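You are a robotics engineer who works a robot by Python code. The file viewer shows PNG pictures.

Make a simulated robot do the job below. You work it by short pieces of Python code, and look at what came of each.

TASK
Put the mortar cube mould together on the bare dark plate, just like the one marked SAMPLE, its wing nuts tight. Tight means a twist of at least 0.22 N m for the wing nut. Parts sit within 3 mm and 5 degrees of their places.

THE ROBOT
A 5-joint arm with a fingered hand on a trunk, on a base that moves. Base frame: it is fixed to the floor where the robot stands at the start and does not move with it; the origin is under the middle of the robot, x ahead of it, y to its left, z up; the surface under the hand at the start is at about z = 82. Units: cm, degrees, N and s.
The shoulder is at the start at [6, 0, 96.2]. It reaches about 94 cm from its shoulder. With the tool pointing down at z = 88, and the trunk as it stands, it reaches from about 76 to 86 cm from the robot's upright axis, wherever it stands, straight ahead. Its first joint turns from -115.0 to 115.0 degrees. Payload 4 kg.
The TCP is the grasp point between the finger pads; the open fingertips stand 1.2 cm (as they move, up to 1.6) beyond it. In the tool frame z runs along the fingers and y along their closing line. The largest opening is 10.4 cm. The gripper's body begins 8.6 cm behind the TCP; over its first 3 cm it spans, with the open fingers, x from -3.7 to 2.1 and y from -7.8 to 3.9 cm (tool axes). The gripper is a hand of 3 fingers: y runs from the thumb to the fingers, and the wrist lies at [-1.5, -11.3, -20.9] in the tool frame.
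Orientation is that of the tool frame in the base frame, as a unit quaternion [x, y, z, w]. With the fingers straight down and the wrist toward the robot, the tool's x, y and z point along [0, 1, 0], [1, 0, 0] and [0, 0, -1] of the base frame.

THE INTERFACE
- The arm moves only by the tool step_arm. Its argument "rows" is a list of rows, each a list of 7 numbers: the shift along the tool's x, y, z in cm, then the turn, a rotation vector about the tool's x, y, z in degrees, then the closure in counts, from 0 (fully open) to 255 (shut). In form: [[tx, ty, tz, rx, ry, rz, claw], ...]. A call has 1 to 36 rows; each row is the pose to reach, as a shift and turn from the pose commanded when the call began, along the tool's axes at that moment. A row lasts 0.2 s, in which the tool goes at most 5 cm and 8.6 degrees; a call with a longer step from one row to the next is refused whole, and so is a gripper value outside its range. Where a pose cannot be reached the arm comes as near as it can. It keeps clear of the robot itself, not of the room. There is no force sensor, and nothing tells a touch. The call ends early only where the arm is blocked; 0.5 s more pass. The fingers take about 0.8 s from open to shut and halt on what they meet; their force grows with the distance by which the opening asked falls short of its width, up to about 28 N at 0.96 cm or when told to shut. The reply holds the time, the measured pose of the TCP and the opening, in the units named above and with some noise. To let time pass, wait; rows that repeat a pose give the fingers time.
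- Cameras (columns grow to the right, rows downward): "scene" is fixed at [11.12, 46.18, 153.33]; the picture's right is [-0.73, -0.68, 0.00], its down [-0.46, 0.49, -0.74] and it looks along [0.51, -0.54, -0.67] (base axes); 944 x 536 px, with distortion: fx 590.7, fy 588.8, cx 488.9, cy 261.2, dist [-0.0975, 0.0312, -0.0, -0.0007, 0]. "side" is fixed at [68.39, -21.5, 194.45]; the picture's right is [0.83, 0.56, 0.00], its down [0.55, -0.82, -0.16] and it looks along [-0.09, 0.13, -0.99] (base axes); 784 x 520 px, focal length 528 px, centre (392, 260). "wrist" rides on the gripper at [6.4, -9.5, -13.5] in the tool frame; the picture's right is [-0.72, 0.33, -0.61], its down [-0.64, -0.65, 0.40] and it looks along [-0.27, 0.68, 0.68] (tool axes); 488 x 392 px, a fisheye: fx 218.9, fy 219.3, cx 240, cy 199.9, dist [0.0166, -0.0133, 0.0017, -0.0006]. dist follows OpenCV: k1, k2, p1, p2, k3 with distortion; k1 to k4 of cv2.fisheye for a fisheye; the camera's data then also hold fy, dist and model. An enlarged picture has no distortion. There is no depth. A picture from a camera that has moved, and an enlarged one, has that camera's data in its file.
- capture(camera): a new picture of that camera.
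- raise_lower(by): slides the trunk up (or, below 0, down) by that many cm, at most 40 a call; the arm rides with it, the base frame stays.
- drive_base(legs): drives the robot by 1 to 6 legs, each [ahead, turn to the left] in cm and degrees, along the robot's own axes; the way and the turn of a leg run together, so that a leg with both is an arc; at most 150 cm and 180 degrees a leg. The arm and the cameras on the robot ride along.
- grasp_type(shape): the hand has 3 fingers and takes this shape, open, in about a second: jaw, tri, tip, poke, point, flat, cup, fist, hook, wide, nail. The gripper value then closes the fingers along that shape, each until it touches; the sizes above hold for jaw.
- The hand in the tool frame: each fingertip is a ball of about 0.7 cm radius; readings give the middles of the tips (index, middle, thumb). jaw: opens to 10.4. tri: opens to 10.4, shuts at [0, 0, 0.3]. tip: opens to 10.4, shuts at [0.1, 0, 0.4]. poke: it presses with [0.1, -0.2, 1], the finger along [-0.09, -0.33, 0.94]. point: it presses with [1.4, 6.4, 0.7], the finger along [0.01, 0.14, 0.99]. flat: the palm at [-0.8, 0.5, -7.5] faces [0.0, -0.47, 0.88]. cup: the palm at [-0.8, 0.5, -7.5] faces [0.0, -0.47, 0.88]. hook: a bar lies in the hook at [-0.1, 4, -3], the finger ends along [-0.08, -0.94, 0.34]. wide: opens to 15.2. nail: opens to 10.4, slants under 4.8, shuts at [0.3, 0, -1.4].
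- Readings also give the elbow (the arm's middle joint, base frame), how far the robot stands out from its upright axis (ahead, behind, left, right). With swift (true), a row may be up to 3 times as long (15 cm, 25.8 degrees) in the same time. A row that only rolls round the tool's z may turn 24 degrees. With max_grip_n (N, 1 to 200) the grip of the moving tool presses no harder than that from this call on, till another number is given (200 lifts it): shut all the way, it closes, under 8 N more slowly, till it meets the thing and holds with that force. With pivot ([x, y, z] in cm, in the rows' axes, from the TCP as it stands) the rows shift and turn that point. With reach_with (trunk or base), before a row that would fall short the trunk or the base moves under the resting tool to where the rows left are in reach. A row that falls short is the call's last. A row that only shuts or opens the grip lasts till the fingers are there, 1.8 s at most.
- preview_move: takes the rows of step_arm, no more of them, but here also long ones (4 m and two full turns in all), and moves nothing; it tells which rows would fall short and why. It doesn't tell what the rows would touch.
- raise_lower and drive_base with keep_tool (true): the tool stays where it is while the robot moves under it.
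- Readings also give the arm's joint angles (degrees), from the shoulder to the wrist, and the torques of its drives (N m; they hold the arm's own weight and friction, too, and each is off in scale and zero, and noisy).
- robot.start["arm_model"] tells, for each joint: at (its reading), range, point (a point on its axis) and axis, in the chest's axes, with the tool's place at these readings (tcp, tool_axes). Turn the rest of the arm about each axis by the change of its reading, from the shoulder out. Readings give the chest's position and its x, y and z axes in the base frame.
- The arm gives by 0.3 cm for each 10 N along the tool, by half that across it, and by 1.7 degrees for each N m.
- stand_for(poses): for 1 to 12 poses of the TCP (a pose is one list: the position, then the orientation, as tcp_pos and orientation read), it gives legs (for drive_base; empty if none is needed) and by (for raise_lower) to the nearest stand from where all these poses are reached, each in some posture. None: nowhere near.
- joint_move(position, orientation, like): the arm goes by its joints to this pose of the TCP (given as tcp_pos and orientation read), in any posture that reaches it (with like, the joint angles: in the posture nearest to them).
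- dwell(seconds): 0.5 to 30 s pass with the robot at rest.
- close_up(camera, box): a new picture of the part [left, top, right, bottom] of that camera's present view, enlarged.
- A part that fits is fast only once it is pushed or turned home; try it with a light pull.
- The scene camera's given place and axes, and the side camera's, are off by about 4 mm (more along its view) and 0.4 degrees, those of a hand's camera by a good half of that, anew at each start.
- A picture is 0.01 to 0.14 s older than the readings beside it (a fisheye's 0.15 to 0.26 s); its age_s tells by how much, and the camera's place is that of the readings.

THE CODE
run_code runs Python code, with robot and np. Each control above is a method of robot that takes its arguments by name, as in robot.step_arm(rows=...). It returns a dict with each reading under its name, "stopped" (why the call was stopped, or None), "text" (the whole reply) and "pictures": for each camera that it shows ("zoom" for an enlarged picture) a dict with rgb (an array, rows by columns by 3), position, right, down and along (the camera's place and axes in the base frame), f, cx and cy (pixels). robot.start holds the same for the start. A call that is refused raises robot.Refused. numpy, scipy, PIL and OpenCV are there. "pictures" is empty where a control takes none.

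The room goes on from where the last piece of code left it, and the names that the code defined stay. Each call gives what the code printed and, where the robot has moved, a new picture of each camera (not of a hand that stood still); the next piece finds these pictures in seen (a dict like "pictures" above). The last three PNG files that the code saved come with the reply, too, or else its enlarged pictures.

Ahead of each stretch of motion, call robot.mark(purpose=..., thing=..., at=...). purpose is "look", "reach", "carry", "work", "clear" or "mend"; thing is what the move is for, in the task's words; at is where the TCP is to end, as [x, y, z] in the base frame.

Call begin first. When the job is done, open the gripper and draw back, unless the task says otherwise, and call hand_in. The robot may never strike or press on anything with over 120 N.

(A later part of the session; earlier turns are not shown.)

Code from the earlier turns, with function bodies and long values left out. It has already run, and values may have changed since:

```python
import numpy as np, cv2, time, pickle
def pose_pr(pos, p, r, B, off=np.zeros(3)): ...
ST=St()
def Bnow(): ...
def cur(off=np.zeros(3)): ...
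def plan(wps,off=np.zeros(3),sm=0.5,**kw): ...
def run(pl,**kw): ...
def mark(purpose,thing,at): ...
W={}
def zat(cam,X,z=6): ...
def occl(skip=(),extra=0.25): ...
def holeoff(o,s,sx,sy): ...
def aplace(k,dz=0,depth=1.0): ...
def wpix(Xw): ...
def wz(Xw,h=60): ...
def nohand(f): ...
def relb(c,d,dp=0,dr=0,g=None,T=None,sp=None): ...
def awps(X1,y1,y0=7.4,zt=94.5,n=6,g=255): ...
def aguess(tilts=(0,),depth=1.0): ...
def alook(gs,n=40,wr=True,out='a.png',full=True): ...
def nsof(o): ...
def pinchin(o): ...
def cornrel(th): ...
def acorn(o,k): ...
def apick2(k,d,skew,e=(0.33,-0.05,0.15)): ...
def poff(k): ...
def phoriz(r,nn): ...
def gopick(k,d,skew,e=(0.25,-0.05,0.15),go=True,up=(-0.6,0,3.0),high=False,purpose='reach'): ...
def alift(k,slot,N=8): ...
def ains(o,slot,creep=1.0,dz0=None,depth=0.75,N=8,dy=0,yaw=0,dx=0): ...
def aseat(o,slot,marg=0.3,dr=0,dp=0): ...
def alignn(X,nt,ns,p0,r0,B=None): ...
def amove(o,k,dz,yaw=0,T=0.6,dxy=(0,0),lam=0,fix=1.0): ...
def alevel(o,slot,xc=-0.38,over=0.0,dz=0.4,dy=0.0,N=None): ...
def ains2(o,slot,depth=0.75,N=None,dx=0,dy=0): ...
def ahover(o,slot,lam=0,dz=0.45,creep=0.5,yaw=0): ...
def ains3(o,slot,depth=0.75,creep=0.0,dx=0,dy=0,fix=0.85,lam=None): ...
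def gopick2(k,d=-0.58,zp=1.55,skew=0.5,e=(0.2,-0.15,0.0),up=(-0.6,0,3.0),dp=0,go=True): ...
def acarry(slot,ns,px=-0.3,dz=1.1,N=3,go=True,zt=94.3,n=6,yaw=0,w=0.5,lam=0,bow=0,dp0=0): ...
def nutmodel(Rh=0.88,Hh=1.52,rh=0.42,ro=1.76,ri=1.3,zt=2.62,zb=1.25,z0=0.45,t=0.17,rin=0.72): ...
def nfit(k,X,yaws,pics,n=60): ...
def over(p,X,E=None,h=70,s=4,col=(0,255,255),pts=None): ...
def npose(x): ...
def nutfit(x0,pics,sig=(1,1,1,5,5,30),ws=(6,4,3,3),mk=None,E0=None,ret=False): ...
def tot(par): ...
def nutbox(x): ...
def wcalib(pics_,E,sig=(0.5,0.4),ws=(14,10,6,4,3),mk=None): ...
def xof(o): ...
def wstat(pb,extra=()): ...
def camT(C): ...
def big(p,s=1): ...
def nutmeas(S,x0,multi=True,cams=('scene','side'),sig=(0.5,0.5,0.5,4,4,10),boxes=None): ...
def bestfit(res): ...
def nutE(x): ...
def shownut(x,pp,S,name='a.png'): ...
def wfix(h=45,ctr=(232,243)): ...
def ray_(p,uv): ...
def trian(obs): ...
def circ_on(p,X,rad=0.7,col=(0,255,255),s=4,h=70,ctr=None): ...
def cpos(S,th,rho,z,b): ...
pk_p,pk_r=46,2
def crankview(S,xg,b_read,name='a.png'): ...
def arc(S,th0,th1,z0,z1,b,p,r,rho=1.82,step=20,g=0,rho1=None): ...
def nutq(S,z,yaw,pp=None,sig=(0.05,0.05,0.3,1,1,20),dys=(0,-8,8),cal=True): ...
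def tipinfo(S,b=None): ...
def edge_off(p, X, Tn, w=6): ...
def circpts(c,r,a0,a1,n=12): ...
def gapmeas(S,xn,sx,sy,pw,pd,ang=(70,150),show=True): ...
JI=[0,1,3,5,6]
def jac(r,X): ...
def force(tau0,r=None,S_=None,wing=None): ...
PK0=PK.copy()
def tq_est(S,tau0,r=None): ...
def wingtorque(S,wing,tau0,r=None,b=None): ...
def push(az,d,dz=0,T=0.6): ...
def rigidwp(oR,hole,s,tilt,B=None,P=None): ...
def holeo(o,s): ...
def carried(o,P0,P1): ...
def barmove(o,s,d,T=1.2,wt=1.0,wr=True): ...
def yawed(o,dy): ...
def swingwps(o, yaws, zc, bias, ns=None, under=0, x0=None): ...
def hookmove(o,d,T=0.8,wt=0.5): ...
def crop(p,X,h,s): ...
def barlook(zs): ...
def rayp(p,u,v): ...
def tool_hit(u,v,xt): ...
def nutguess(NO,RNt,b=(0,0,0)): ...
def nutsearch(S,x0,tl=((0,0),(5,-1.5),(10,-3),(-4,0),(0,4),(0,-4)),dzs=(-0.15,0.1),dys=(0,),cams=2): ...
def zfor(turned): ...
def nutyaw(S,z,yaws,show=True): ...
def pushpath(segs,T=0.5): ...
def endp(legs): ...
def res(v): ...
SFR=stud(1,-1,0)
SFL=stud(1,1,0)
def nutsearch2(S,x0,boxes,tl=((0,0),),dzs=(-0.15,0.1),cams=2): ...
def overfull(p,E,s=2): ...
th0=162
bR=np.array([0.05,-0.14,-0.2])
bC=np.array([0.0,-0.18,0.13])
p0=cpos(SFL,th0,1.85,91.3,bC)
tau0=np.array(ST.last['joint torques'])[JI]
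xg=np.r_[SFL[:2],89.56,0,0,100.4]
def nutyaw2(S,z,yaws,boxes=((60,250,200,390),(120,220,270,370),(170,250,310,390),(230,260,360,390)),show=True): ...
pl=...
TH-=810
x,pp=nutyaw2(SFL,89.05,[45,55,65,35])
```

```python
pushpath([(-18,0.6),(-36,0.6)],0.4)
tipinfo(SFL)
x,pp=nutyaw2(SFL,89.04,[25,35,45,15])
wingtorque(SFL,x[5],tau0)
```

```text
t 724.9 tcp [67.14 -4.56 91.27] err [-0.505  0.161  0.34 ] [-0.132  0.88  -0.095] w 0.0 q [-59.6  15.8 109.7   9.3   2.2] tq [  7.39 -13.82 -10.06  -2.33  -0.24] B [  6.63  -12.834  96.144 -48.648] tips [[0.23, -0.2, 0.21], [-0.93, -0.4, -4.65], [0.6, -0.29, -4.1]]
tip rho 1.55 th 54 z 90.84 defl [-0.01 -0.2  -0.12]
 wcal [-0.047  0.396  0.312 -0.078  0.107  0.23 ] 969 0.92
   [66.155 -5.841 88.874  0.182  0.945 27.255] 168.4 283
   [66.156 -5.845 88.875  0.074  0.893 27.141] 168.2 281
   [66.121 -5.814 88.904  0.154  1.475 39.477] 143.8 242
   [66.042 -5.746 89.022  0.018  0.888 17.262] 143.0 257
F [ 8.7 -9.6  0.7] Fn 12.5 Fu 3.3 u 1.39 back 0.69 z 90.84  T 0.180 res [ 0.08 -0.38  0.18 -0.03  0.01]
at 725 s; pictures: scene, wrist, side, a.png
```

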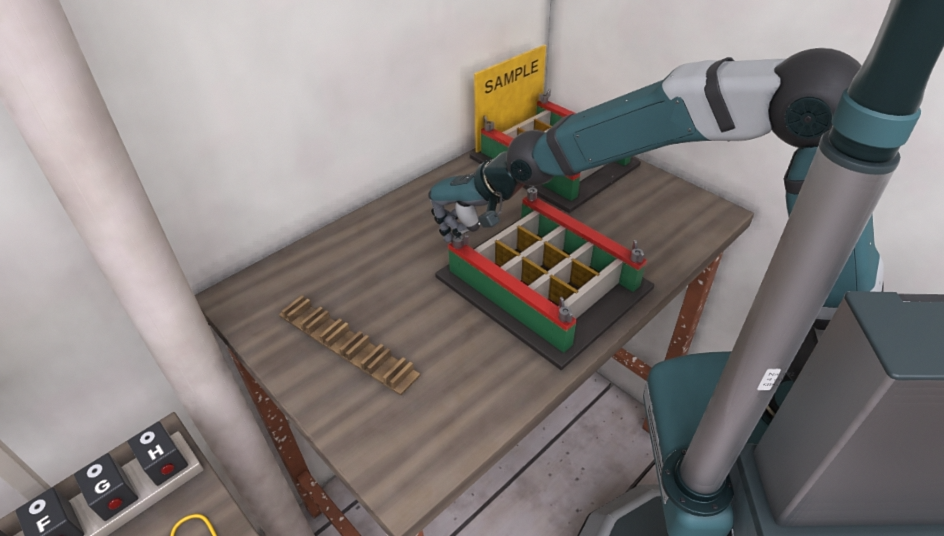

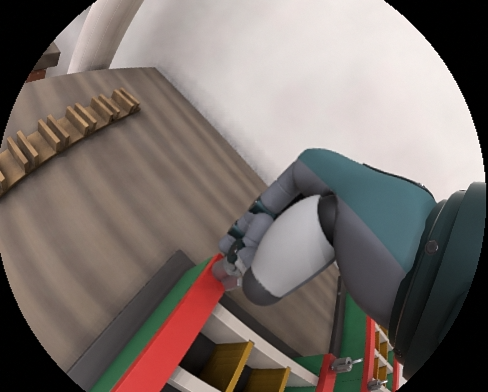

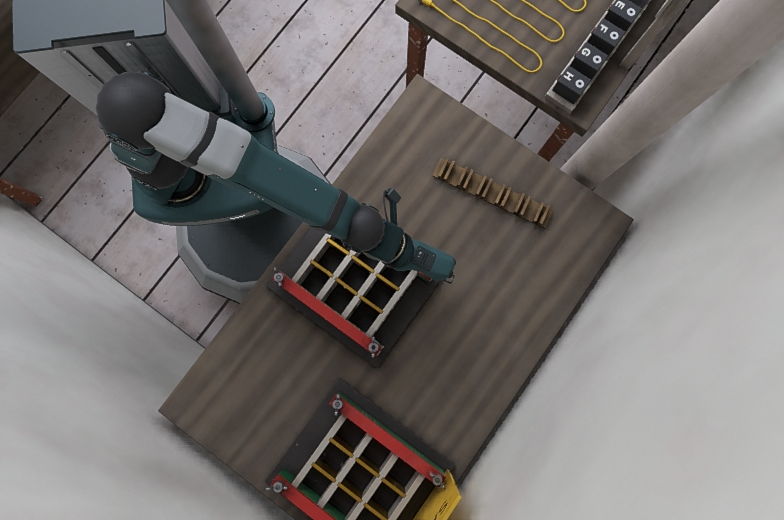

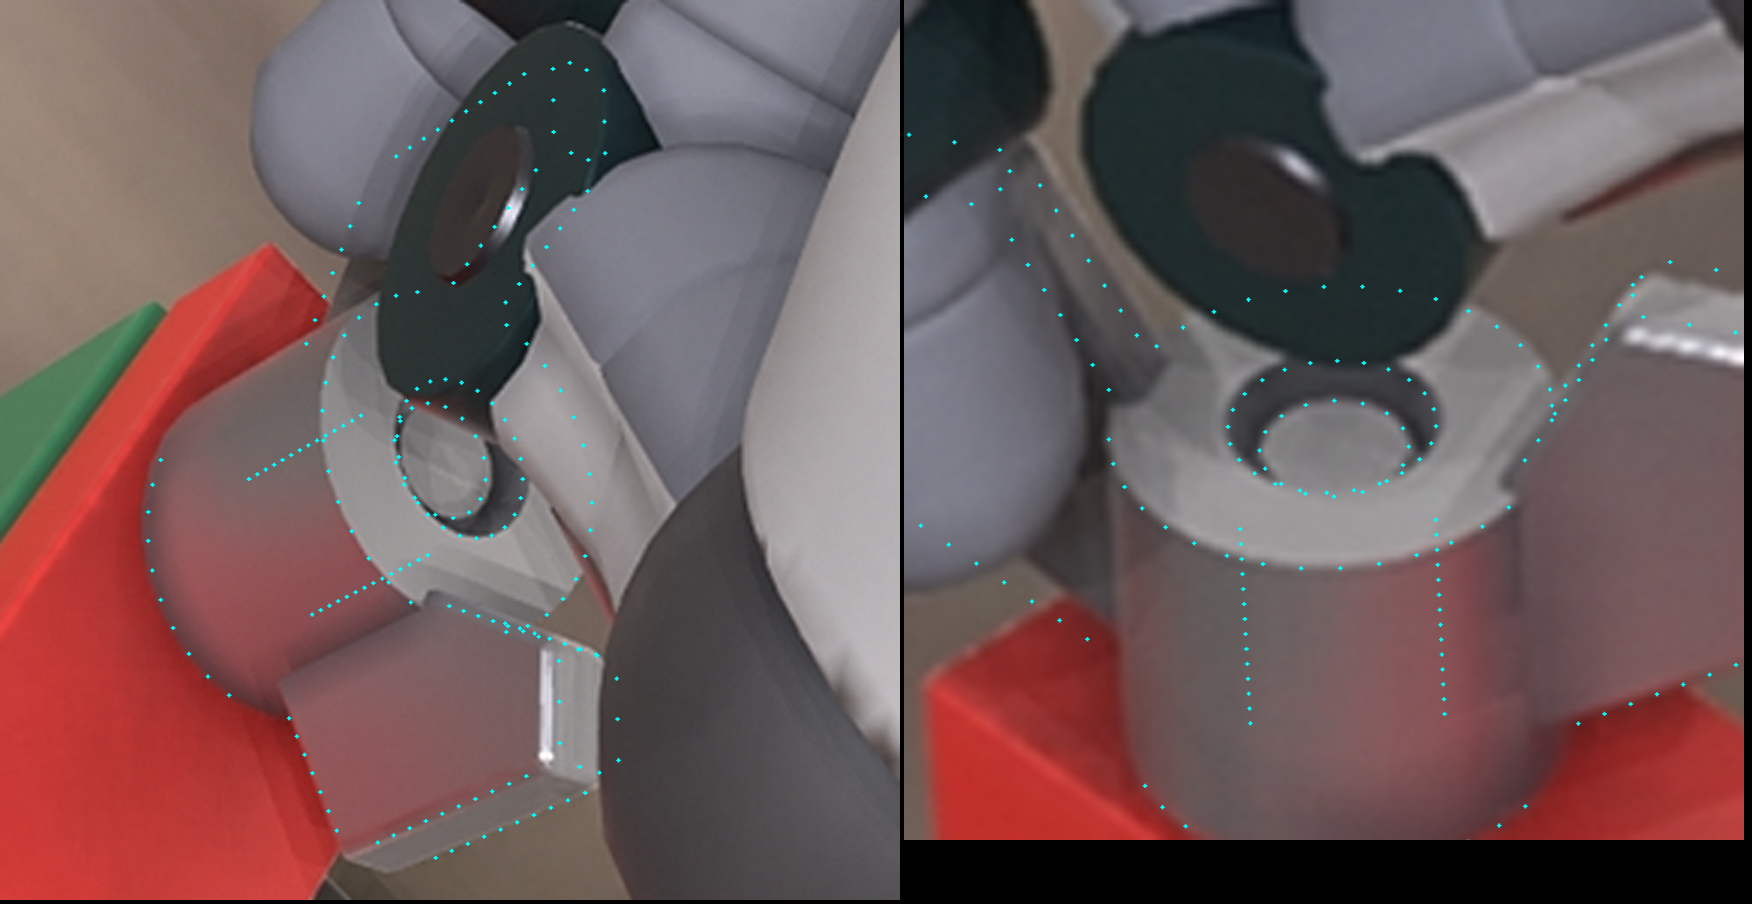

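```python
pushpath([(-58,0.65),(-72,0.65)],0.4)
tipinfo(SFL)
x,pp=nutyaw2(SFL,89.03,[0,-8,8,15])
wingtorque(SFL,x[5],tau0)
```

```text
t 726.8 tcp [67.57 -5.18 91.3 ] err [-0.615  0.71   0.37 ] [0.303 0.607 0.091] w 0.0 q [-58.8  16.  109.6   9.    2.7] tq [ 15.2  -13.92 -10.65  -2.51  -0.83] B [  6.624 -12.827  96.143 -48.646] tips [[0.3, -0.21, 0.22], [-0.93, -0.4, -4.65], [0.6, -0.29, -4.1]]
tip rho 1.51 th 28 z 90.86 defl [ 0.06 -0.21 -0.11]
 wcal [-0.14   0.343  0.205 -0.152  0.095  0.148] 1042 0.92
   [66.115 -5.82  88.965 -0.913  0.339  5.364] 167.4 276
   [66.102 -5.806 88.975 -0.798  0.505  5.853] 164.4 277
   [66.153 -5.807 88.96  -0.072 -0.951 -7.412] 146.5 261
   [66.084 -5.754 88.998  0.817  0.141 16.391] 130.6 241
F [ 11.7 -23.8   1.2] Fn 24.8 Fu 9.5 u 1.39 back 0.58 z 90.86  T 0.363 res [-0.58 -0.17  0.03 -0.03 -0.09]
at 727 s; pictures: scene, wrist, side, a.png
```

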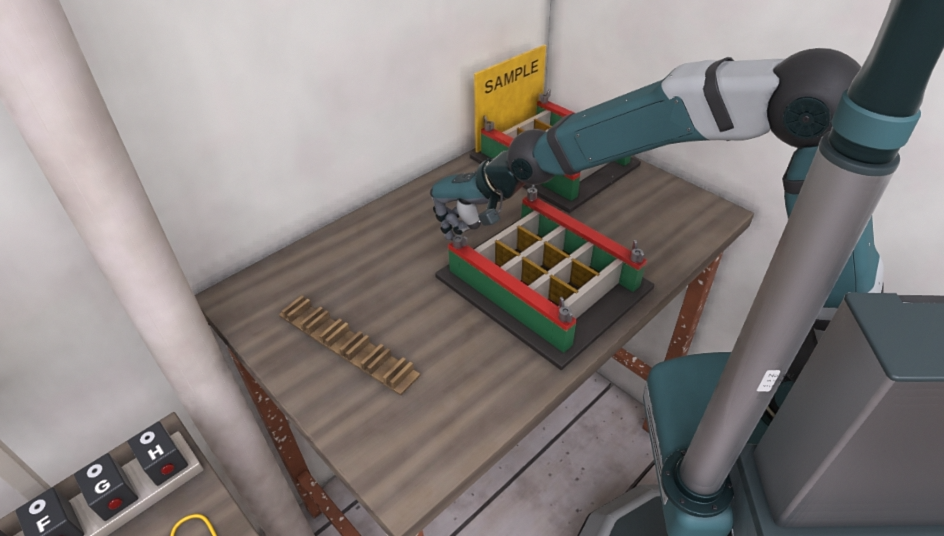

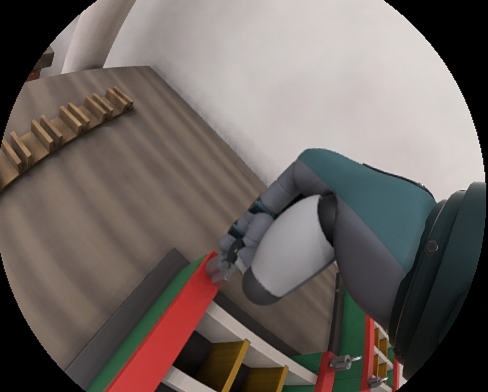

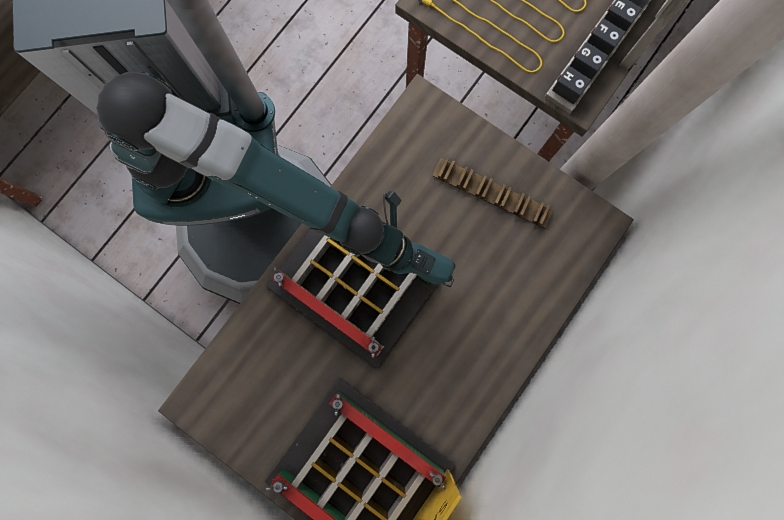

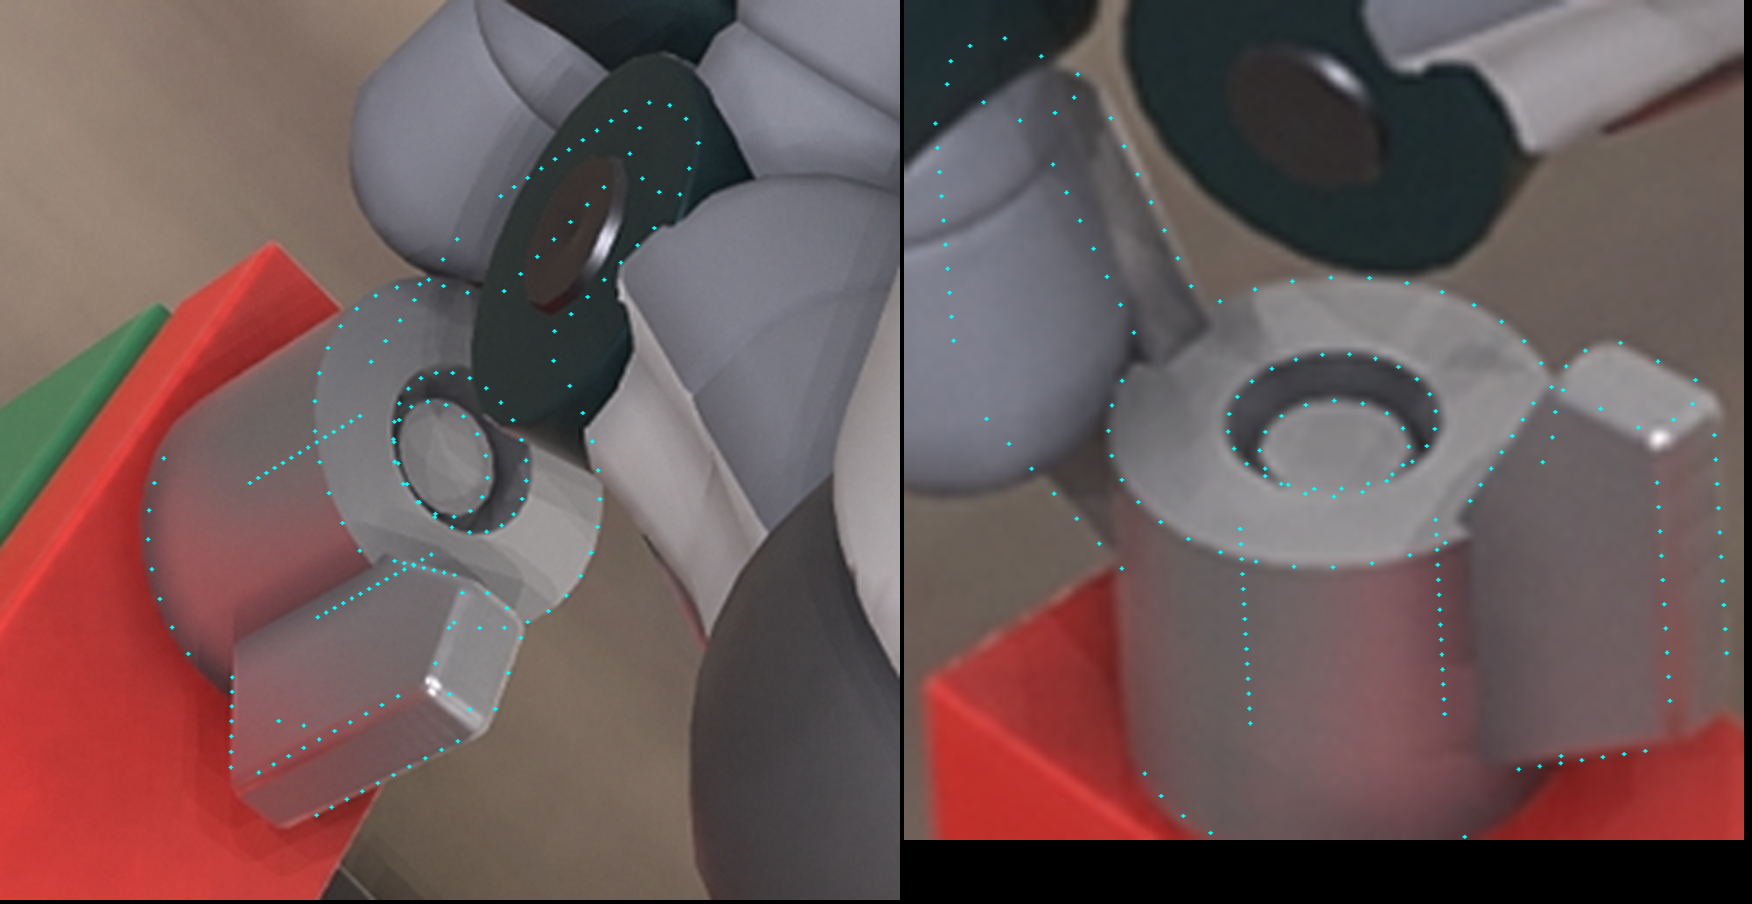

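```python
xFL=x.copy()
c=cur(PK0); d=c[:3]+bC-SFL; print('cmd tip rho %.2f th %.0f'%(np.hypot(*d[:2]),np.degrees(np.arctan2(d[1],d[0]))))
a=cpos(SFL,32,1.85,90.78,bC); b=cpos(SFL,55,2.05,90.9,bC); e=cpos(SFL,57,2.2,93.6,bC)
bC2=np.array([-0.1,-0.27,0.13]); th0=184
h=cpos(SFR,th0,1.95,94.2,bC2); s0=cpos(SFR,th0,1.85,91.3,bC2)
wR=[[*a,pk_p,pk_r,0,-0.5],[*b,pk_p,pk_r,0,-0.4],[*e,pk_p,pk_r,0,-0.4]]
wT=[[e[0]-0.8,e[1]-4,95.3,pk_p,pk_r,0,1],[h[0]+0.3,h[1]+3,95.3,pk_p,pk_r,0,1],[*h,pk_p,pk_r,0,0.7],[*s0,pk_p,pk_r,0,0.4]]
pl=plan(wR+wT,off=PK0)
for (ps_,g) in pl:
    T_=ps_[0]+ps_[1]@PK0
    d=T_+bC-SFL; d2=T_+bC2-SFR
    print('FL rho %.2f th %.0f | FR rho %.2f th %.0f  z %.2f'%(np.hypot(*d[:2]),np.degrees(np.arctan2(d[1],d[0]))%360,np.hypot(*d2[:2]),np.degrees(np.arctan2(d2[1],d2[0]))%360,d[2]+SFL[2]))
```

```text
cmd tip rho 2.13 th -2
FL rho 2.09 th 0 | FR rho 18.67 th 82  z 90.74
FL rho 1.97 th 7 | FR rho 18.89 th 82  z 90.75
FL rho 1.87 th 20 | FR rho 19.23 th 83  z 90.77
FL rho 1.85 th 33 | FR rho 19.58 th 84  z 90.80
FL rho 1.92 th 45 | FR rho 19.91 th 84  z 90.88
FL rho 2.03 th 52 | FR rho 20.14 th 85  z 91.34
FL rho 2.08 th 55 | FR rho 20.24 th 85  z 92.28
FL rho 1.32 th 40 | FR rho 19.37 th 85  z 93.60
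FL rho 1.39 th 294 | FR rho 17.23 th 86  z 94.71
FL rho 4.45 th 269 | FR rho 14.01 th 88  z 95.32
FL rho 7.84 th 265 | FR rho 10.64 th 90  z 95.43
FL rho 11.28 th 263 | FR rho 7.30 th 96  z 95.43
FL rho 14.48 th 262 | FR rho 4.32 th 108  z 95.25
FL rho 17.04 th 262 | FR rho 2.35 th 138  z 94.69
FL rho 18.37 th 262 | FR rho 1.90 th 172  z 93.63
FL rho 18.75 th 262 | FR rho 1.89 th 184  z 92.42
FL rho 18.75 th 262 | FR rho 1.86 th 184  z 91.60
FL rho 18.75 th 262 | FR rho 1.85 th 184  z 91.30
at 727 s; pictures: none, as the robot has not moved
```

```python
mark('clear','wing nut on the far left stud',e)
run(plan(wR,off=PK0))
W['nFL']=(SFL+np.array([0,0,-0.15]),np.eye(3),np.array([1.9,1.9,1.3]))
W.pop('nFR')
mark('reach','wing nut on the far right stud',s0)
run(plan(wT,off=PK0))
bC=bC2; bR=np.array([-0.02,-0.22,-0.2])
tau0=np.array(ST.last['joint torques'])[JI]; print(tau0)
pf=[zat('scene',SFL),zat('side',SFL)]
print(nutfit(np.r_[SFL[:2],89.03,0,0,5],pf,sig=(0.05,0.05,0.1,1,1,8),ret=True))
xg=np.r_[SFR[:2],89.56,0,0,121.7]
crankview(SFR,xg,bR)
```

```text
t 729.0 tcp [67.2  -3.98 94.3 ] err [-0.06  -0.006  0.51 ] [ 0.245  0.492 -0.125] w 0.0 q [-60.3  13.4 107.8  13.2   2.3] tq [  0.14 -13.46  -8.14  -0.73   0.13] B [  6.623 -12.83   96.143 -48.646] tips [[0.34, 0.0, 0.27], [-0.93, -0.4, -4.65], [0.6, -0.29, -4.1]]
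t 731.6 tcp [ 63.39 -24.48  91.69] err [-0.075 -0.103  0.2  ] [ 0.192  0.387 -0.222] w 0.0 q [-39.2   7.9 119.4   7.1   2.2] tq [  0.24 -11.41  -7.5   -0.9    0.14] B [  6.621 -12.833  96.143 -48.646] tips [[0.34, 0.0, 0.27], [-0.93, -0.4, -4.65], [0.6, -0.29, -4.1]]
[  0.24 -11.41  -7.5   -0.9    0.14]
(array([66.065, -5.753, 89.053, -0.5  , -0.213,  5.16 ]), np.float64(229.0505157201361), 283)
tip rho 1.83 th 183 z 91.23
at 732 s; pictures: scene, wrist, side, a.png
```

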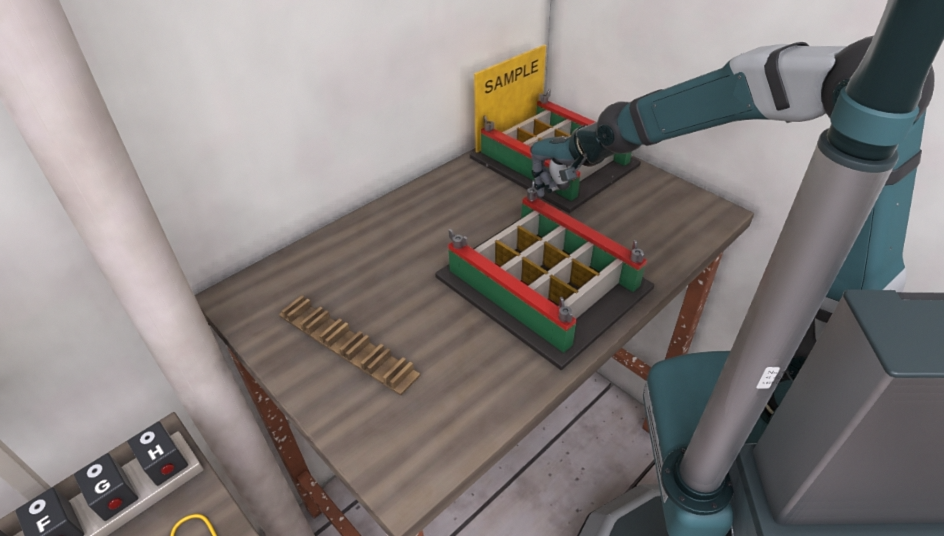

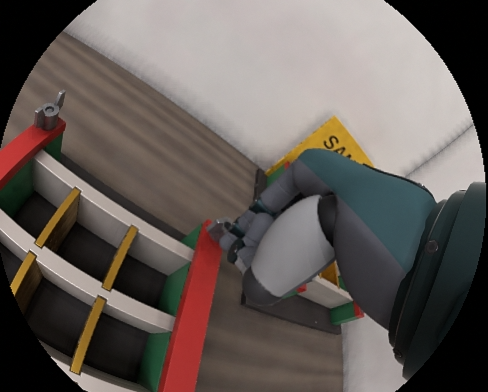

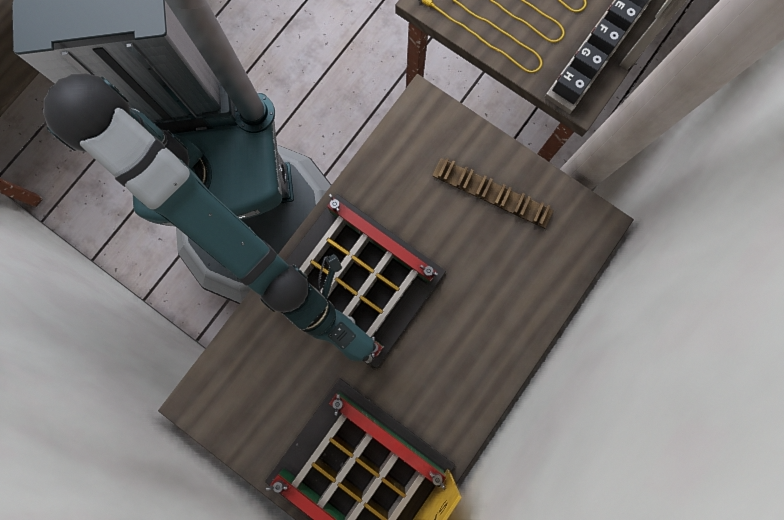

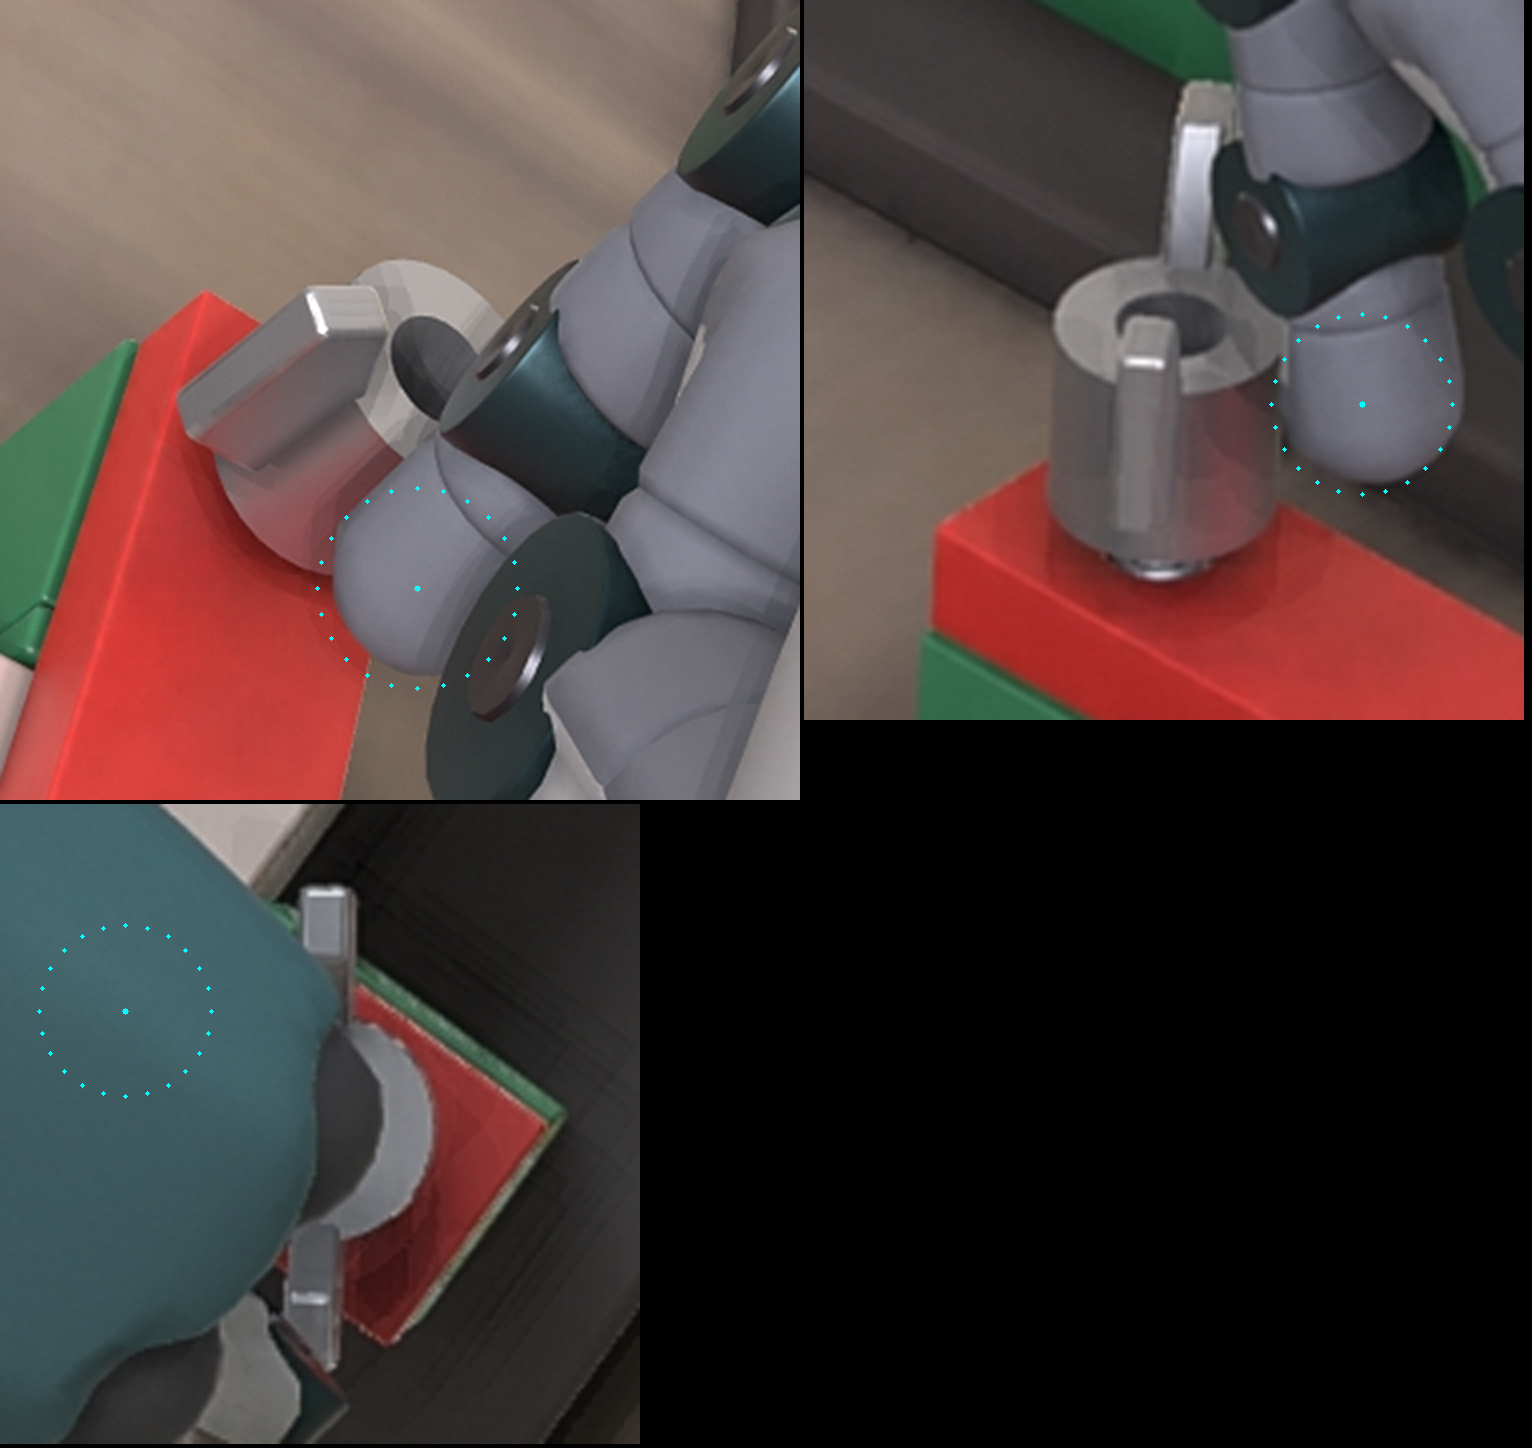

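```python
mark('work','wing nut on the far right stud',cpos(SFR,th0-720,1.74,91.05,bC))
TH=th0
bC=bC+np.array([-0.04,-0.02,0.03])
pl=arc(SFR,TH,TH-720,91.28,zfor(680),bC,pk_p,pk_r,1.74,step=20)
run(pl); TH-=720
tipinfo(SFR); force(tau0,S_=SFR)
BXR=((20,200,170,350),(100,190,250,340),(70,260,200,390),(20,100,150,230))
x,pp=nutyaw2(SFR,89.33,[147,157,167],boxes=BXR)
```

```text
t 739.1 tcp [ 63.46 -24.54  91.51] err [-0.155 -0.191  0.306] [ 0.016  0.241 -0.294] w 0.0 q [-39.2   8.4 119.4   6.6   2.1] tq [ -0.03 -12.1   -7.53  -0.75   0.14] B [  6.62  -12.835  96.144 -48.646] tips [[0.21, 0.01, 0.28], [-0.93, -0.4, -4.65], [0.6, -0.29, -4.1]]
tip rho 1.80 th 189 z 91.04 defl [-0.03  0.01 -0.05]
F [-1.9  0.7  1.6] res [-0.05  0.09 -0.05  0.01 -0.01] Ft 0.9 Fr 1.8  T~0.017
 wcal [-0.307  0.351  0.257  0.147  0.019  0.297] 1636 0.89
   [ 65.272 -24.261  89.397   0.082  -0.03  147.158] 148.9 254
   [ 65.297 -24.256  89.387   0.112  -0.64  155.034] 132.9 251
   [ 65.286 -24.259  89.389  -0.014  -0.179 166.712] 120.5 223
   [ 65.285 -24.259  89.379   0.368   0.216 147.747] 105.0 158
at 739 s; pictures: scene, wrist, side, a.png
```

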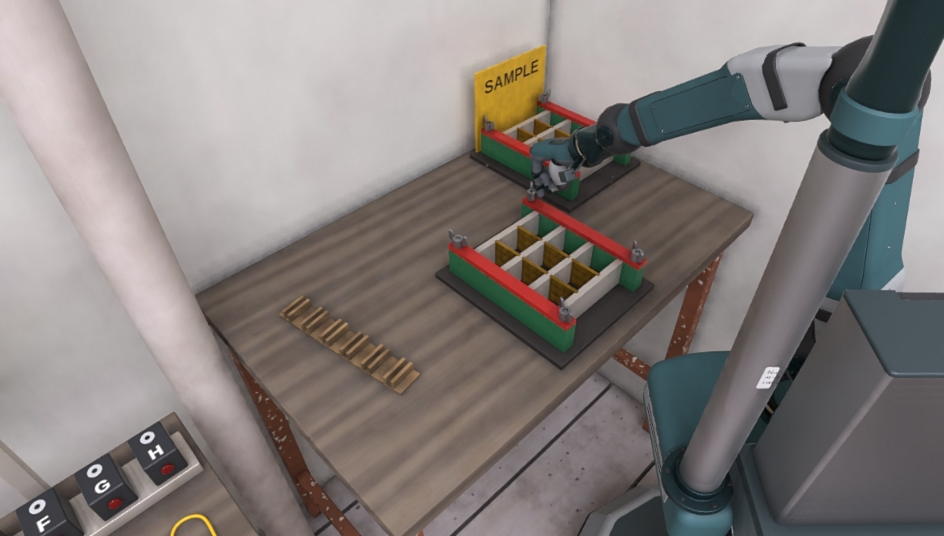

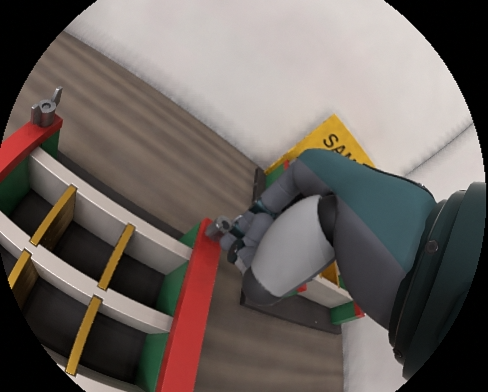

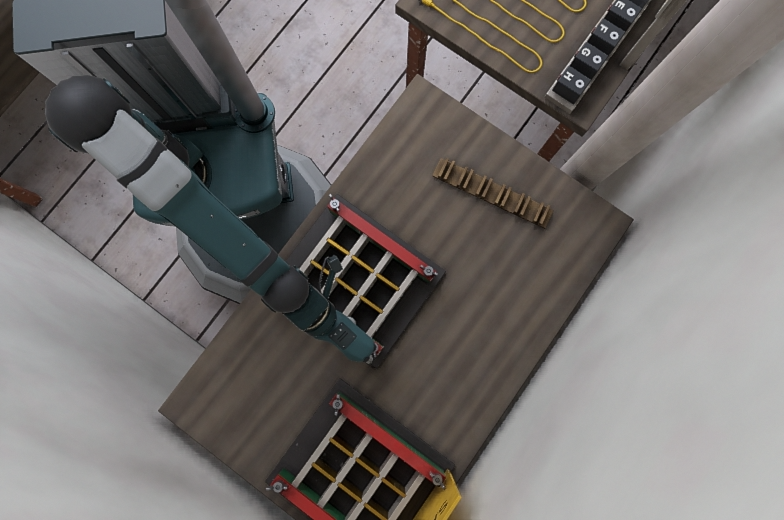

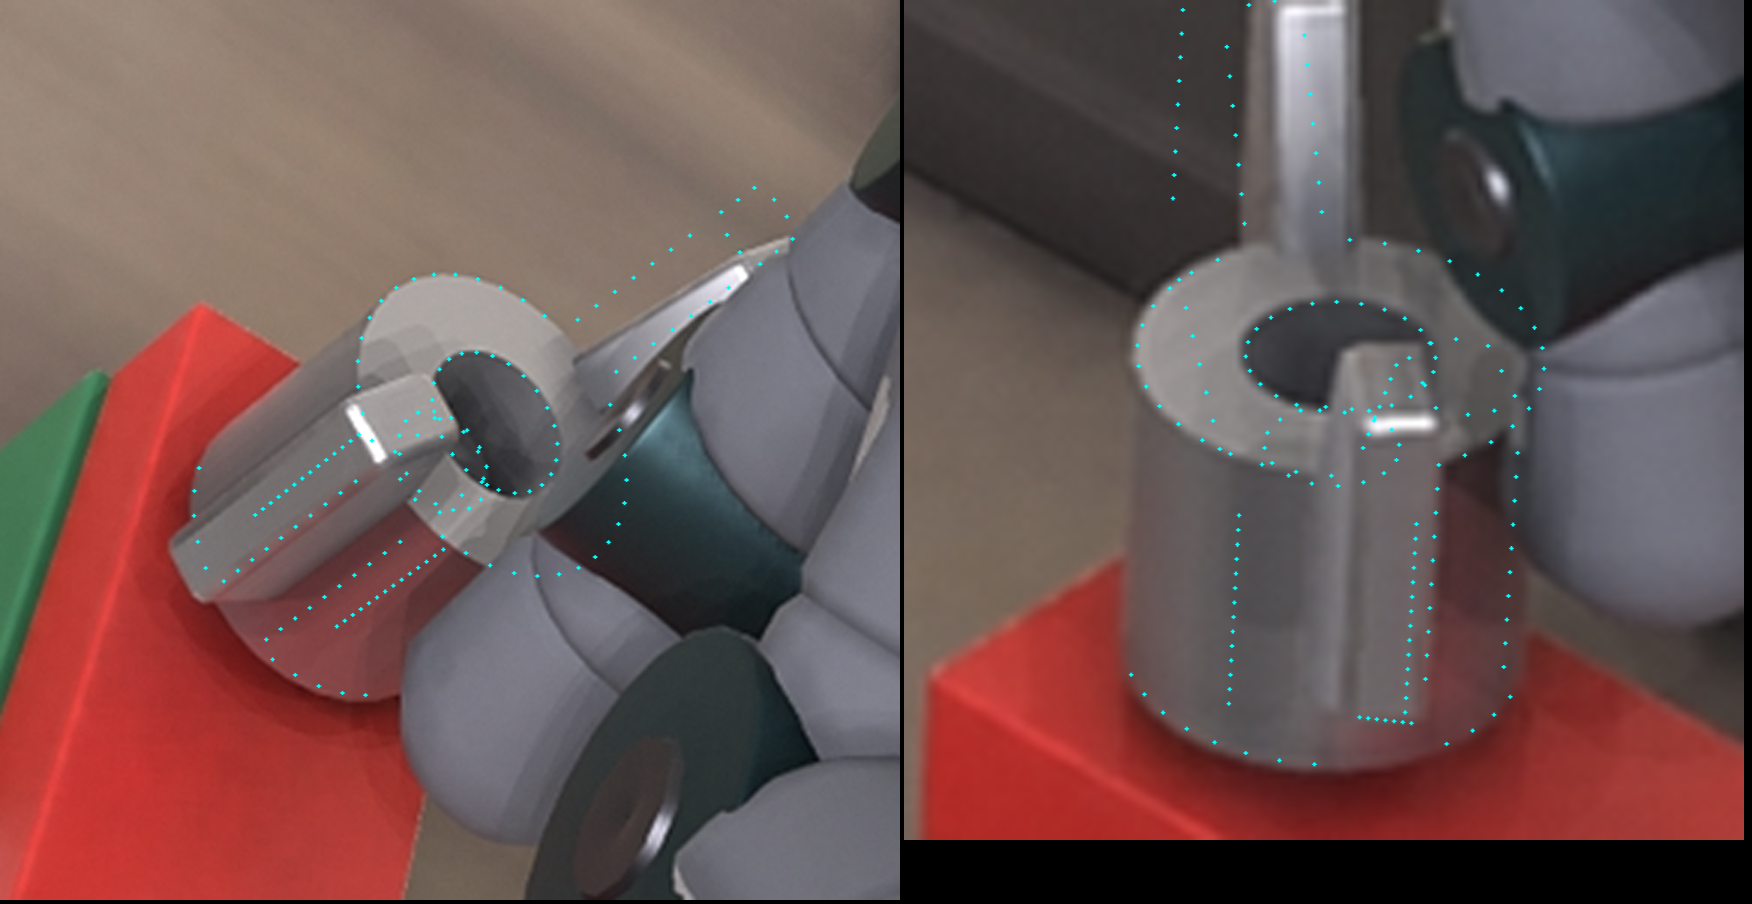

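```python
def arc2(S,th0,th1,z0,z1,b,az,step=20,rho=1.72,e=0.14,sh=0.06):
    n=int(np.ceil(abs(th1-th0)/step-1e-6)); out=[]; B=Bnow()
    for i in range(1,n+1):
        f=i/n; th=th0+(th1-th0)*f
        rr=rho-e*np.cos(np.radians(th-az+35))**2
        pos=cpos(S,th,rr,z0+(z1-z0)*f,b)-sh*np.array([np.cos(np.radians(az)),np.sin(np.radians(az)),0])
        out.append((pose_pr(pos,pk_p,pk_r,B,PK0),0))
    return out
pl=arc2(SFR,TH,TH-720,zfor(526)-0.03,zfor(1220)-0.03,bC,-7)
run(pl); TH-=720
tipinfo(SFR); force(tau0,S_=SFR)
x,pp=nutyaw2(SFR,89.15,[147,157,167,137],boxes=BXR)
```

```text
t 746.8 tcp [ 63.55 -24.56  91.26] err [-0.093 -0.224  0.274] [ 0.031  0.402 -0.315] w 0.0 q [-39.2   8.7 119.4   6.3   2.1] tq [ -1.22 -11.74  -7.29  -0.56   0.21] B [  6.619 -12.838  96.144 -48.646] tips [[0.33, -0.18, 0.2], [-0.93, -0.4, -4.65], [0.6, -0.29, -4.1]]
tip rho 1.86 th 184 z 90.84 defl [ 0.09 -0.18 -0.13]
F [-2.3  3.   1.5] res [-0.05  0.33 -0.16  0.03 -0.01] Ft 3.1 Fr 2.0  T~0.058
 wcal [-0.4    0.446  0.297  0.135  0.003  0.387] 1598 0.9
   [ 65.276 -24.253  89.159   0.109   0.23  159.883] 183.7 305
   [ 65.306 -24.288  89.12    0.073   0.078 170.623] 180.1 287
   [ 65.302 -24.237  89.166   0.508  -1.483 146.523] 151.9 264
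   [ 65.294 -24.265  89.141   0.055  -0.056 134.711] 132.4 232
at 747 s; pictures: scene, wrist, side, a.png
```

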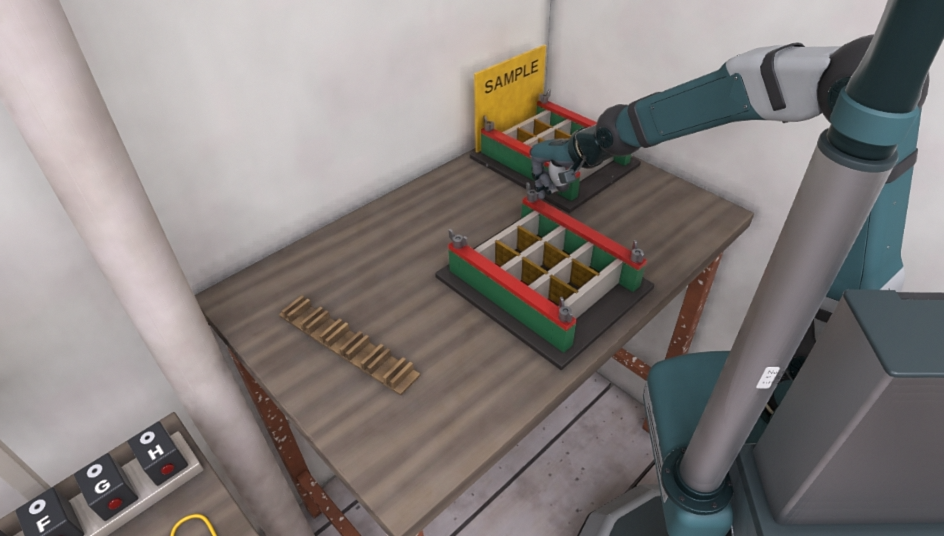

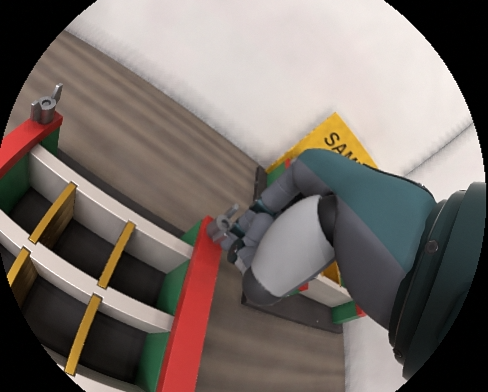

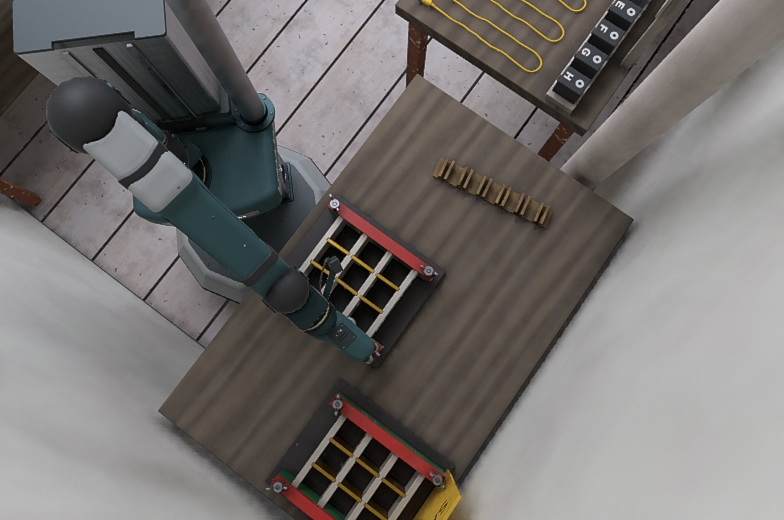

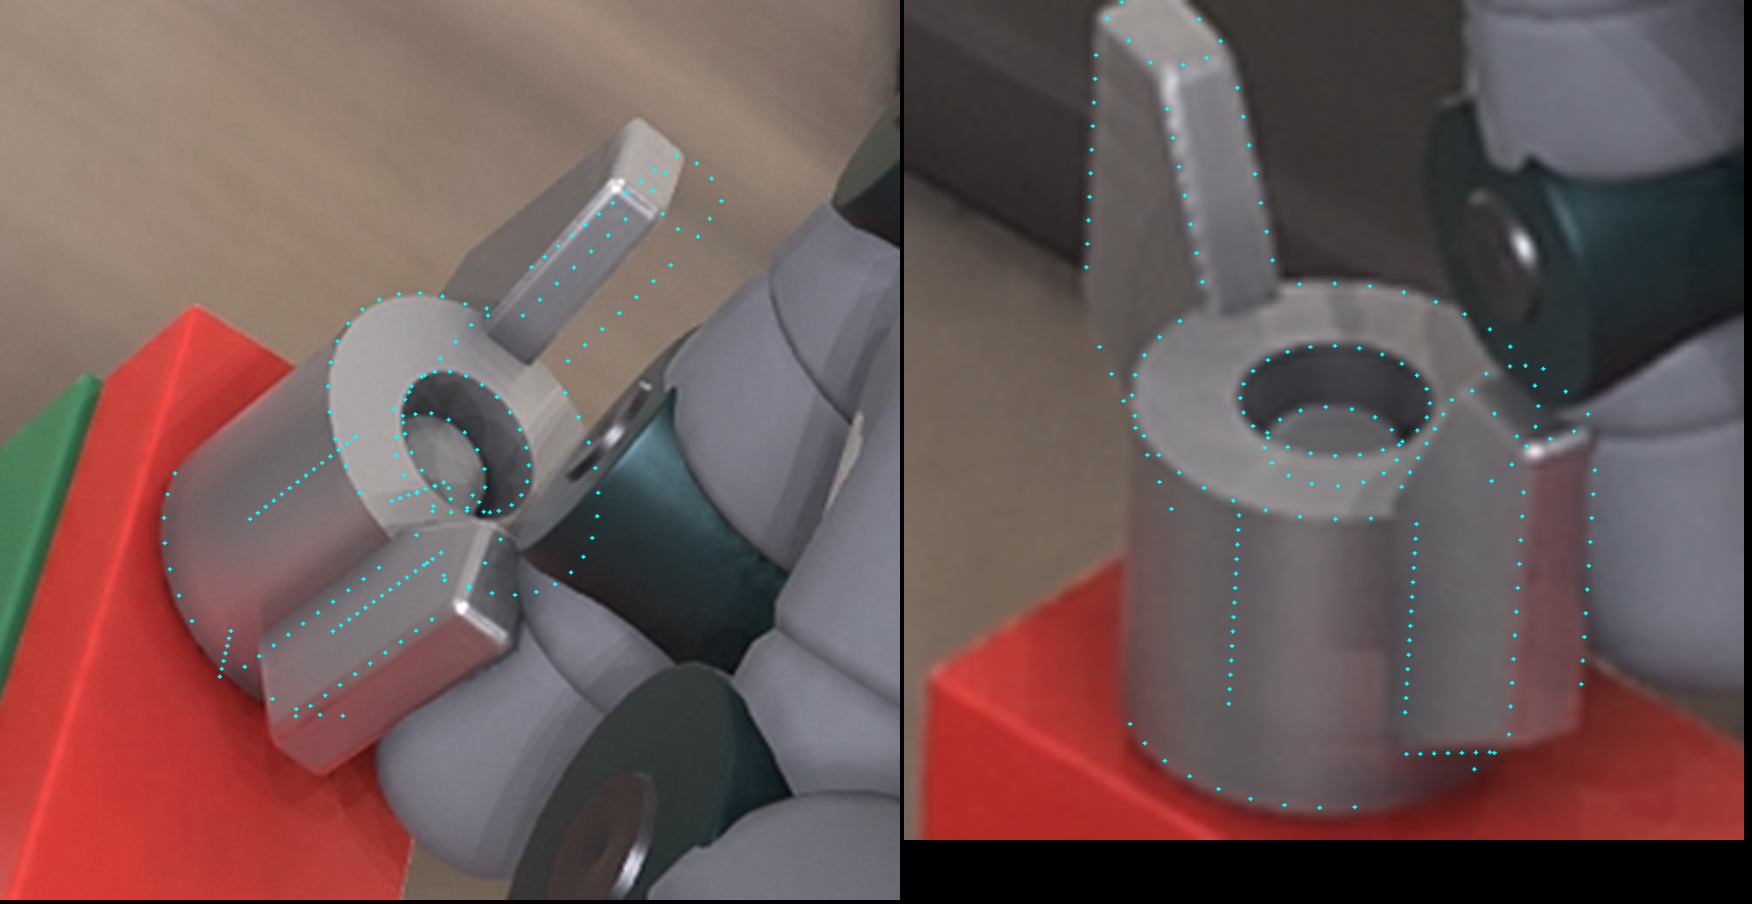

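```python
pl=arc2(SFR,TH,TH-283,zfor(1220)-0.03,90.72,bC,-7,step=19)
run(pl); TH-=283
print(TH%360)
tipinfo(SFR); force(tau0,S_=SFR)
x,pp=nutyaw2(SFR,89.05,[62,72,82,52],boxes=BXR)
wingtorque(SFR,x[5]+180,tau0)
```

```text
t 750.3 tcp [ 65.   -25.93  91.2 ] err [-0.023 -0.054  0.32 ] [0.042 0.482 0.045] w 0.0 q [-38.   11.3 116.1   7.2   1.8] tq [  2.04 -12.77  -5.87  -0.09  -0.04] B [  6.619 -12.84   96.144 -48.646] tips [[0.12, 0.71, 0.56], [-0.93, -0.4, -4.65], [0.6, -0.29, -4.1]]
261
tip rho 1.96 th 284 z 90.55 defl [-0.12  0.71  0.23]
F [-6.7 -2.4  2.1] res [-0.09 -0.53  0.25 -0.06 -0.02] Ft 7.0 Fr 0.7  T~0.138
 wcal [-0.24   0.256  0.286 -0.071  0.09   0.198] 1345 0.83
   [ 65.305 -24.284  89.062  -0.641  -0.604  82.096] 247.9 362
   [ 65.299 -24.287  89.066  -0.771  -0.585  81.937] 209.7 301
   [ 65.289 -24.275  89.053   0.081  -0.078  70.4  ] 179.5 293
   [ 65.291 -24.271  89.058  -0.087  -0.046  62.047] 159.4 248
F [-6.7 -2.4  2.1] Fn 6.3 Fu 3.3 u 1.82 back 0.72 z 90.55  T 0.120 res [-0.09 -0.53  0.25 -0.06 -0.02]
at 750 s; pictures: scene, wrist, side, a.png
```

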